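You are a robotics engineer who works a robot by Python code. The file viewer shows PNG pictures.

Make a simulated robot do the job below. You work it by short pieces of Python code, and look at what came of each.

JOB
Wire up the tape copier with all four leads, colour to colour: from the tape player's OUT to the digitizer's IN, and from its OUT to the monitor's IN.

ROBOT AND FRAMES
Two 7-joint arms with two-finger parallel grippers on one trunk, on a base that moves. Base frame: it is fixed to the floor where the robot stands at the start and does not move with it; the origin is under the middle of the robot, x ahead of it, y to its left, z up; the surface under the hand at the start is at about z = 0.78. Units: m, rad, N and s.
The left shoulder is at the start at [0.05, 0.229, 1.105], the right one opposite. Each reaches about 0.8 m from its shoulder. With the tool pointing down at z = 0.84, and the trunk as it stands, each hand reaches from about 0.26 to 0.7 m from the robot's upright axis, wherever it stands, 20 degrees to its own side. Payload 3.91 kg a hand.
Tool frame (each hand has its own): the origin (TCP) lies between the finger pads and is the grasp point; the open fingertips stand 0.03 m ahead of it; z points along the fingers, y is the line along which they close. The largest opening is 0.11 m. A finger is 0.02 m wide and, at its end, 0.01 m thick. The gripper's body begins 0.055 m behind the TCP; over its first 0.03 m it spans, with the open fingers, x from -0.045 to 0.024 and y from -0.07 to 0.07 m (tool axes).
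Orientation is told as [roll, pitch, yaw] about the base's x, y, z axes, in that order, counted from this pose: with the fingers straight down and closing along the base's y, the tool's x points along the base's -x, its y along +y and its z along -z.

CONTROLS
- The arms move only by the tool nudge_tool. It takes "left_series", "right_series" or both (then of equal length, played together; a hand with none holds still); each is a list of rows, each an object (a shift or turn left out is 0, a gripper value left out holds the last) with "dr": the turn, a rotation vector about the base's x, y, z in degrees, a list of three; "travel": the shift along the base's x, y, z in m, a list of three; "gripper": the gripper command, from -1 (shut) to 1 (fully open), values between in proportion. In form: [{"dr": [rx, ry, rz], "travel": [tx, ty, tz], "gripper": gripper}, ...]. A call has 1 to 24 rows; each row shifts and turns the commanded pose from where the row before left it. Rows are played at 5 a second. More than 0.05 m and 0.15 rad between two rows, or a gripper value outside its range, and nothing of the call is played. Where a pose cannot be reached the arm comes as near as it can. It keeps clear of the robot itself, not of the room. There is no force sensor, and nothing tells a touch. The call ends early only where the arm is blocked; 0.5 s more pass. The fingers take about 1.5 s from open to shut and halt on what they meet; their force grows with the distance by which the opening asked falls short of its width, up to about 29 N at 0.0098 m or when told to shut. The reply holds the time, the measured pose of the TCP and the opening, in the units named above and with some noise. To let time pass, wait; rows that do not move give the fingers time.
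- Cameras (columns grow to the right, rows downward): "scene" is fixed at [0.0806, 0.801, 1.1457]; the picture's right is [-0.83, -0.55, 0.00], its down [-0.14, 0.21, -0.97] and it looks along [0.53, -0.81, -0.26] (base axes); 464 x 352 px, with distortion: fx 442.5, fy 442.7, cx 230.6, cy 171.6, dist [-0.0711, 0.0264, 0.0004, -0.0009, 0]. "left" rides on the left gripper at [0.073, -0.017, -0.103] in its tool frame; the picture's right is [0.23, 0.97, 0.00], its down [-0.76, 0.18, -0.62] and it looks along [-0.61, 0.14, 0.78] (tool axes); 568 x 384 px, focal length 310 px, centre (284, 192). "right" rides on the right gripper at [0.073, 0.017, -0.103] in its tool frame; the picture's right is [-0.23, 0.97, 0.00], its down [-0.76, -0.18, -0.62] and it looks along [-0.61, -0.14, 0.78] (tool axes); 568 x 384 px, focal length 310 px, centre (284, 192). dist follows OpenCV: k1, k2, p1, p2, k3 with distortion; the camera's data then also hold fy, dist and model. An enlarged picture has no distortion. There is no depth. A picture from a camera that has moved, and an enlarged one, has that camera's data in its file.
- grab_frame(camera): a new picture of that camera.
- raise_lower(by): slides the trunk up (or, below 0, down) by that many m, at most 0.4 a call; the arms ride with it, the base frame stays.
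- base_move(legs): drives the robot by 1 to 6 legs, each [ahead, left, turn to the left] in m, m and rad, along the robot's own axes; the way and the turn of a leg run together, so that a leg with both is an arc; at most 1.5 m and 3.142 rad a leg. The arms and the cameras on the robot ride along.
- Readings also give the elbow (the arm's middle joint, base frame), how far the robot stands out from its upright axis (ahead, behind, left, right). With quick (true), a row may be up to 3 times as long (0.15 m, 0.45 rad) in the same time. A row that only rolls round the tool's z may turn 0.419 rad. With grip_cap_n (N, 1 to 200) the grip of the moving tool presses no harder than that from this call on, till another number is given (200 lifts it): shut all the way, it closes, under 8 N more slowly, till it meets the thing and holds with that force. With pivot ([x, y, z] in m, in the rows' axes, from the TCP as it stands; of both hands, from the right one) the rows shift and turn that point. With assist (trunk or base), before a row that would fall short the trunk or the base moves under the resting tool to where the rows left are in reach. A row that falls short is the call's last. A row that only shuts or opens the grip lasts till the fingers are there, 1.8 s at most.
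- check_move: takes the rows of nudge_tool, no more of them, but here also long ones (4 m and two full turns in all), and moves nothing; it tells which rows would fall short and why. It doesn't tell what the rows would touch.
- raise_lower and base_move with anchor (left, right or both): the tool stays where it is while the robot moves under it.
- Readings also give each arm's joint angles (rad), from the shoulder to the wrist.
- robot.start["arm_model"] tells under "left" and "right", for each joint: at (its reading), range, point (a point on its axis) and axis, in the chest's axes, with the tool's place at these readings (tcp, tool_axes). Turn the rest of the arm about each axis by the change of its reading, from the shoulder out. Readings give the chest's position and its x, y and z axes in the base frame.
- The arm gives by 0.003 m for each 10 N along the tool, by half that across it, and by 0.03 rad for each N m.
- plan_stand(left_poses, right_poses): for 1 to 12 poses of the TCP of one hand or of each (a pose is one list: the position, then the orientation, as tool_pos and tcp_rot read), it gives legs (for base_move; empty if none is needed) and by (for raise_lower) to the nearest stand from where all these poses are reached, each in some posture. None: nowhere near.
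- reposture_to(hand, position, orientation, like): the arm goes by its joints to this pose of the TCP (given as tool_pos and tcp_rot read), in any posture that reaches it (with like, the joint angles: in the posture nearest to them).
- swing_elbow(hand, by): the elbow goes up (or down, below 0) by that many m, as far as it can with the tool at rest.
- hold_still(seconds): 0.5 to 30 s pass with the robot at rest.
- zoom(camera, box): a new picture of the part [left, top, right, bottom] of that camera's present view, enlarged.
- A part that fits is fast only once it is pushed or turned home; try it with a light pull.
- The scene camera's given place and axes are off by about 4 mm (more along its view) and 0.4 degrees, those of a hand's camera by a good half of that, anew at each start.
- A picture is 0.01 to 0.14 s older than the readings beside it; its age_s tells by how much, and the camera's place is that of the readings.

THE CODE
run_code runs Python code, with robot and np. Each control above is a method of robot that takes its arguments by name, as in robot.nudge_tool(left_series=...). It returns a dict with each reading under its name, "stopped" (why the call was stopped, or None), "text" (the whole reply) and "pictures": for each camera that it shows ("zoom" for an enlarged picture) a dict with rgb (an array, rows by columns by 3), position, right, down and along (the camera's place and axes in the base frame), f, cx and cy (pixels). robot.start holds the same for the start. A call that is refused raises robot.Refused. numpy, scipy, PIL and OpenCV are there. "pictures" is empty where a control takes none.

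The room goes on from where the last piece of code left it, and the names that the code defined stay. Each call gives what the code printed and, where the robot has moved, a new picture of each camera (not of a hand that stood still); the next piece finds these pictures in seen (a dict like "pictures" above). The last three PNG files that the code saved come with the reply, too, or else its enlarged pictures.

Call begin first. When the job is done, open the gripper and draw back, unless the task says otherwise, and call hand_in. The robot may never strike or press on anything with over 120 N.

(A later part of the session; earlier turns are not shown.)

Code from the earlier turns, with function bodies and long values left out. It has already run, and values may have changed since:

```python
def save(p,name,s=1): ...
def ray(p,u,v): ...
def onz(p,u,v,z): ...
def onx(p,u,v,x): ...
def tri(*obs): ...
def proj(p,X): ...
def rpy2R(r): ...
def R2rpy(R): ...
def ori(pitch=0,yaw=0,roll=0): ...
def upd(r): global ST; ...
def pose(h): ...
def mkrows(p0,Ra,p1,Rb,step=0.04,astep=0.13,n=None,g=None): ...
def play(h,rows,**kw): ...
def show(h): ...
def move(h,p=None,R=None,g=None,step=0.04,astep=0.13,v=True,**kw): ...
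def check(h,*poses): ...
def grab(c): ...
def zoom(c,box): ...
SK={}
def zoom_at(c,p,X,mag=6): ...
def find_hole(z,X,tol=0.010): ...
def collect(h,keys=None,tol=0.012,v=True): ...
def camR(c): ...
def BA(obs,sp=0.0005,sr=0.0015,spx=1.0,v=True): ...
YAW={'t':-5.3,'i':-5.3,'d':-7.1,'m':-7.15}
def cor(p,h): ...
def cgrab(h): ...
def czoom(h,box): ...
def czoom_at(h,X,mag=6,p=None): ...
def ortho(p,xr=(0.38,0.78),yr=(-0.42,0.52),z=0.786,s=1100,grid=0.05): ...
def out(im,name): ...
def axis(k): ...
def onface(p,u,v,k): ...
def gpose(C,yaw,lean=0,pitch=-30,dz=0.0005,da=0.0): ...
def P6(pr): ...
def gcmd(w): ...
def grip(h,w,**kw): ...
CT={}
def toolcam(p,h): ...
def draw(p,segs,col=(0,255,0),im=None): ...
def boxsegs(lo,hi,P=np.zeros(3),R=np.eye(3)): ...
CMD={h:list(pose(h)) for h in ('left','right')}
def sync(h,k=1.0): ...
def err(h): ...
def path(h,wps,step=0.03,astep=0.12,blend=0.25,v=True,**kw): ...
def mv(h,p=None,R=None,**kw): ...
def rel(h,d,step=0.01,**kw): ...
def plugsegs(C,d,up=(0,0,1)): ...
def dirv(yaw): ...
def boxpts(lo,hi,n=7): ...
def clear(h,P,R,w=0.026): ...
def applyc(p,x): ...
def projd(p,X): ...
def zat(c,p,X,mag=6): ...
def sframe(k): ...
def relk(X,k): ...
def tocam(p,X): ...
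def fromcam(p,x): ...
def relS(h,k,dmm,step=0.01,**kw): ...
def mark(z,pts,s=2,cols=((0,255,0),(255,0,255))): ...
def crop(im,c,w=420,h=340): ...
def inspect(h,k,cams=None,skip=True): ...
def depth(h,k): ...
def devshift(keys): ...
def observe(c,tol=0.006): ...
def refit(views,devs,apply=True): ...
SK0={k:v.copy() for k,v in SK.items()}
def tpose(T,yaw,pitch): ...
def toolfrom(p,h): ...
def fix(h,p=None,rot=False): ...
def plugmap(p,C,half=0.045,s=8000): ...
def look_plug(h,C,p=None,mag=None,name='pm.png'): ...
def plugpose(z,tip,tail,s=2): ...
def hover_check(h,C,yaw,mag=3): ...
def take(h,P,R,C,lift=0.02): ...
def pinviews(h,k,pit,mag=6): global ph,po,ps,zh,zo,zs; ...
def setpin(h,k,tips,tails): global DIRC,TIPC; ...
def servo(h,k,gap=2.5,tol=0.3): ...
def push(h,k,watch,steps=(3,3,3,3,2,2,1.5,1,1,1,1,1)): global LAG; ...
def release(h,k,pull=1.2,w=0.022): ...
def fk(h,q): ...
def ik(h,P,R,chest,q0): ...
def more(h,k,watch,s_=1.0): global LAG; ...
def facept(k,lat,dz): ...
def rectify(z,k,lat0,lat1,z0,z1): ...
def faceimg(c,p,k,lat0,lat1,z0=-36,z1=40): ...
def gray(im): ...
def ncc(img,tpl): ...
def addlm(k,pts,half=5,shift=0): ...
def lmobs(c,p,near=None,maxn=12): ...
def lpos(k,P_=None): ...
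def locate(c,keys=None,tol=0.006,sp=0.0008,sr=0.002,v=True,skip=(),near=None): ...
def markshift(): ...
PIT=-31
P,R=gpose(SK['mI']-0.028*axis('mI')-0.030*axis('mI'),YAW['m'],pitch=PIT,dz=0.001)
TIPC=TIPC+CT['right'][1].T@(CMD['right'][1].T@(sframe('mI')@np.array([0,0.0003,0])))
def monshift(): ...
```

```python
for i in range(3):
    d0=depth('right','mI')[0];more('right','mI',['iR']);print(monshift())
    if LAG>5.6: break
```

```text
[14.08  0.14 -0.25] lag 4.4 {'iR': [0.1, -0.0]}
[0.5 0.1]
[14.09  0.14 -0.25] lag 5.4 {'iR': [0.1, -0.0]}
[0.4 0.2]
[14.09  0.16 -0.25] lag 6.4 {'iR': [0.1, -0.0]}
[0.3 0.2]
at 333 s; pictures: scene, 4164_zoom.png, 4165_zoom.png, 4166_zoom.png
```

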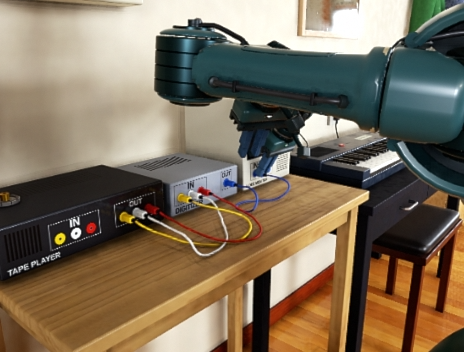

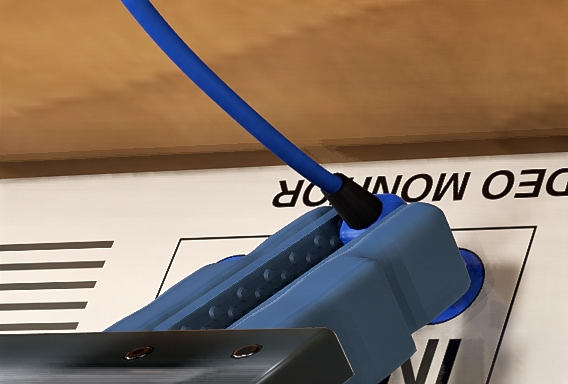

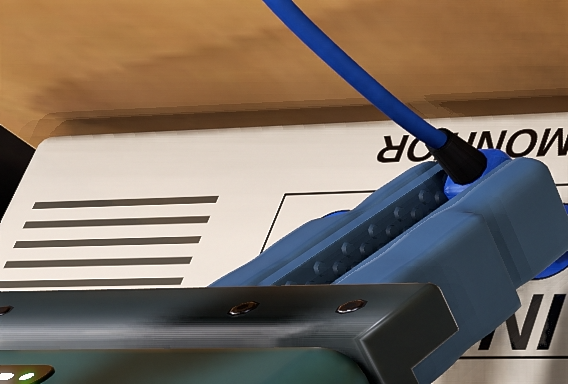

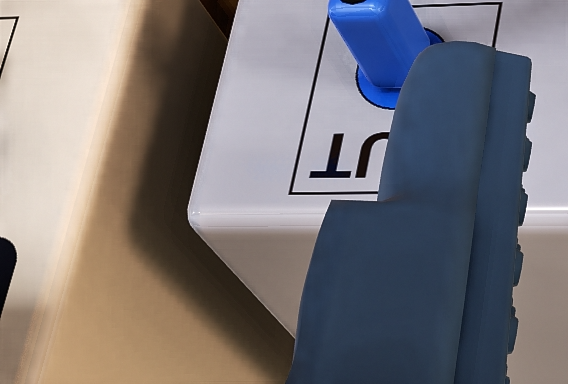

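```python
release('right','mI',w=0.024)
path('right',[([0.57,-0.19,0.94],None),([0.46,-0.17,1.0],ori(-25,0))])
mv('left',[0.46,0.26,1.02],ori(-25,-10))
grip('left',0.11);grip('right',0.11)
ps=cgrab('scene')
ims=[zat('scene',ps,X_,6)['rgb'] for X_ in (SK['tW']-0.015*axis('tW'),(SK['dW']+SK['dR'])/2-0.015*axis('dW'),(SK['dB']+SK['mI'])/2-0.015*axis('dB'))]
out(np.hstack(ims),'b.png')
save(zoom('scene',[90,130,330,290]),'c.png',2)
```

```text
after light pull [14.12  0.14 -0.21]
right width 0.0149
right width 0.0239
right cmd [ 0.6174 -0.1951  0.8849] [ -0.  -31.   -7.1] err mm [ 4.2  2.3 -0.3] deg [-0.  -0.1  0. ] w 0.0239 q [ 1.86  0.96 -2.13  1.74 -1.96  0.92 -2.06]
right cmd [ 0.46 -0.17  1.  ] [  0. -25.   0.] err mm [2.3 2.5 2.3] deg [ 0.  -0.2  0. ] w 0.0239 q [ 2.25  1.31 -2.03  2.29 -1.68  1.36 -2.16]
left cmd [0.46 0.26 1.02] [  0. -25. -10.] err mm [-0.1 -0.1  1.9] deg [-0.1 -0.2 -0.1] w 0.02 q [ 1.82  0.83 -1.49  2.26 -1.69  1.53 -1.88]
left width 0.11
right width 0.1096
at 344 s; pictures: scene, right, left, a.png, b.png, c.png
```

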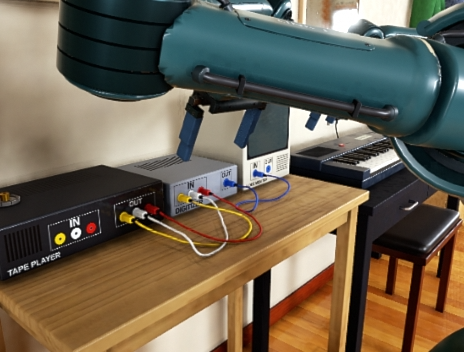

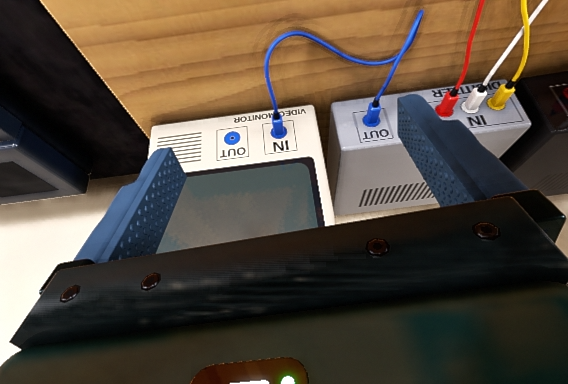

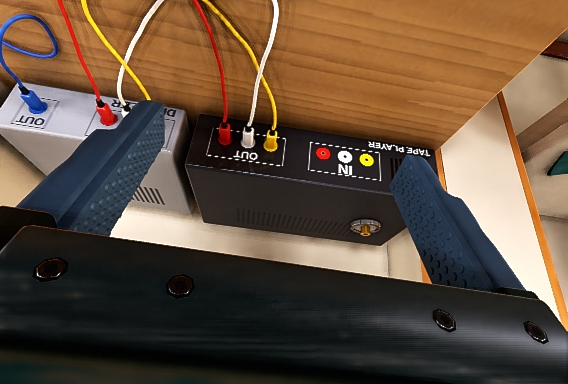

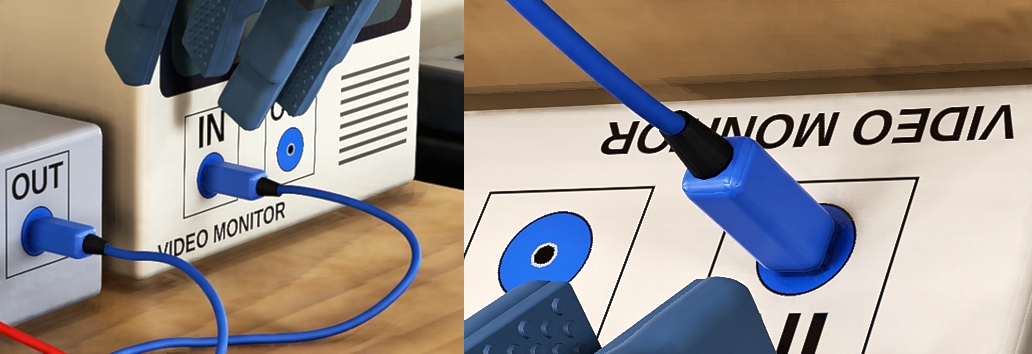

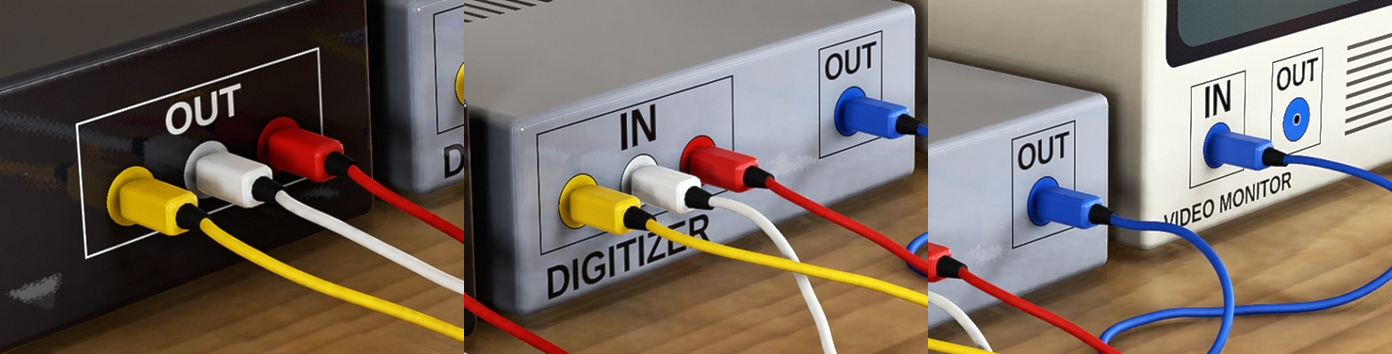

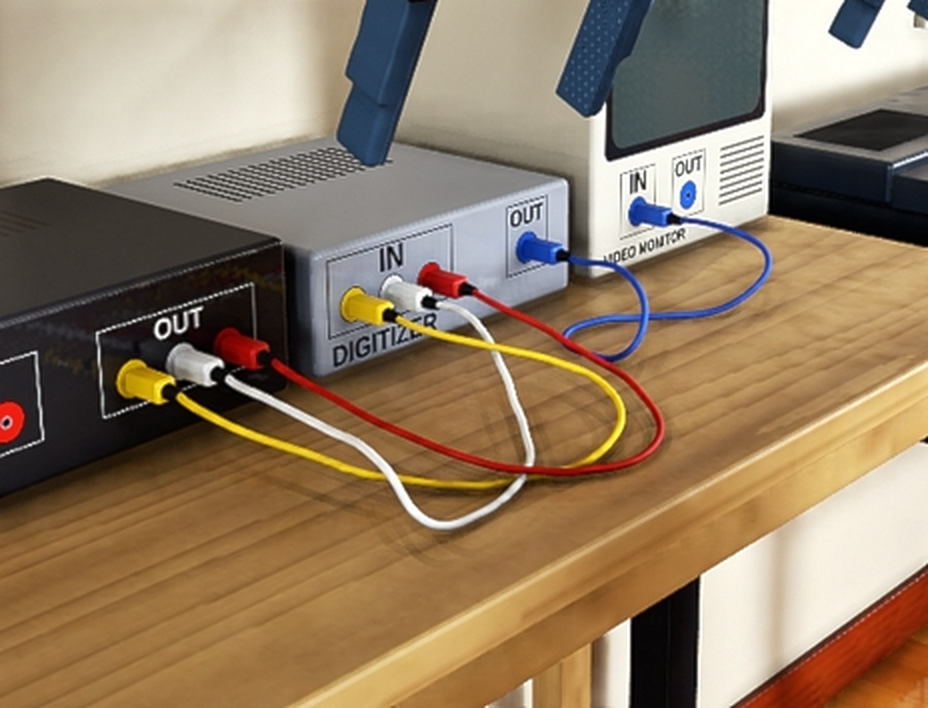

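```python
mv('left',[0.43,0.30,1.07],ori(-15,0));mv('right',[0.43,-0.12,1.06],ori(-15,0))
upd(robot.hold_still(seconds=5))
ps=cgrab('scene');tiles=[]
for k in ('tY','tW','tR','dY','dW','dR','dB','mI'):
    z=zat('scene',ps,SK[k]-0.02*axis(k),6)
    tiles.append(crop(mark(z,[SK[k]-0.038*axis(k)]),proj(z,SK[k]-0.02*axis(k))*2,320,200))
out(np.vstack([np.hstack(tiles[:4]),np.hstack(tiles[4:])]),'b.png')
print({k:((SK[k]-SK0[k])*1000).round(1).tolist() for k in ('dB','dY')},devshift(['iR','mO']),markshift())
```

```text
left cmd [0.43 0.3  1.07] [  0. -15.   0.] err mm [1.5 0.6 1.6] deg [ 0.1  0.1 -0.1] w 0.11 q [ 1.93  0.89 -1.4   2.18 -1.38  1.74 -1.84]
right cmd [ 0.43 -0.12  1.06] [  0. -15.   0.] err mm [ 3.  -0.6  2.3] deg [ 0.   0.3 -0.2] w 0.1096 q [ 2.36  1.1  -1.92  2.2  -1.31  1.54 -2.08]
{'dB': [0.8, -1.0, 0.0], 'dY': [0.2, -1.0, 0.0]} {'iR': [0.1, -0.0]} [-0.5  0.2]
at 351 s; pictures: scene, right, left, b.png
```

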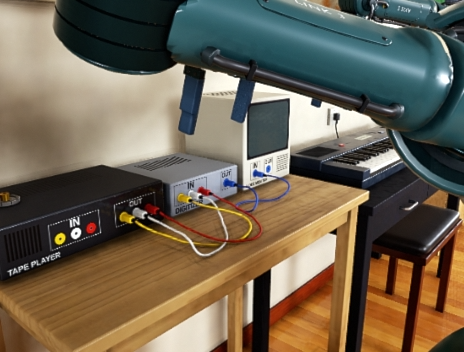

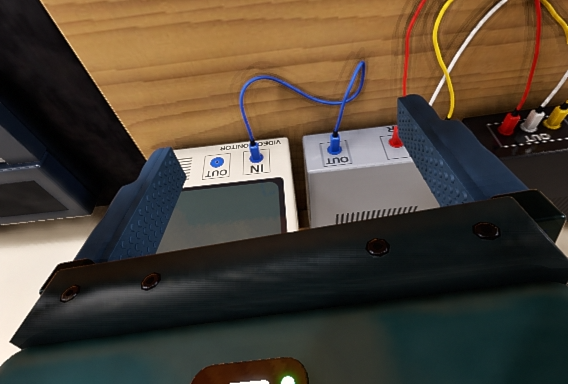

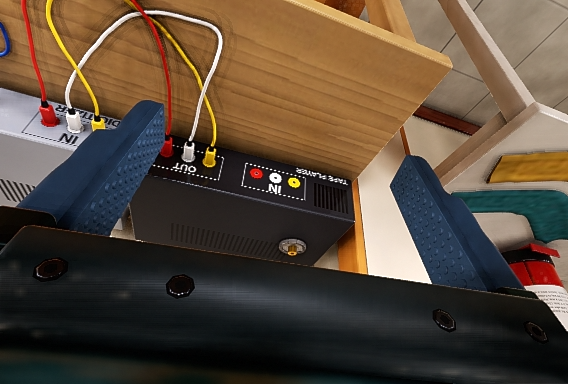

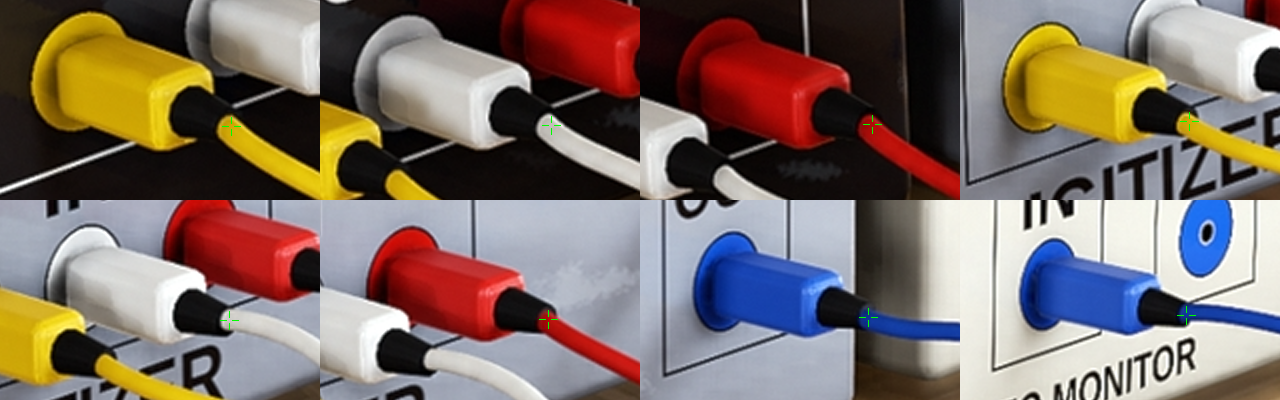

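Request:
hand_in()

```text
Handed in.
```

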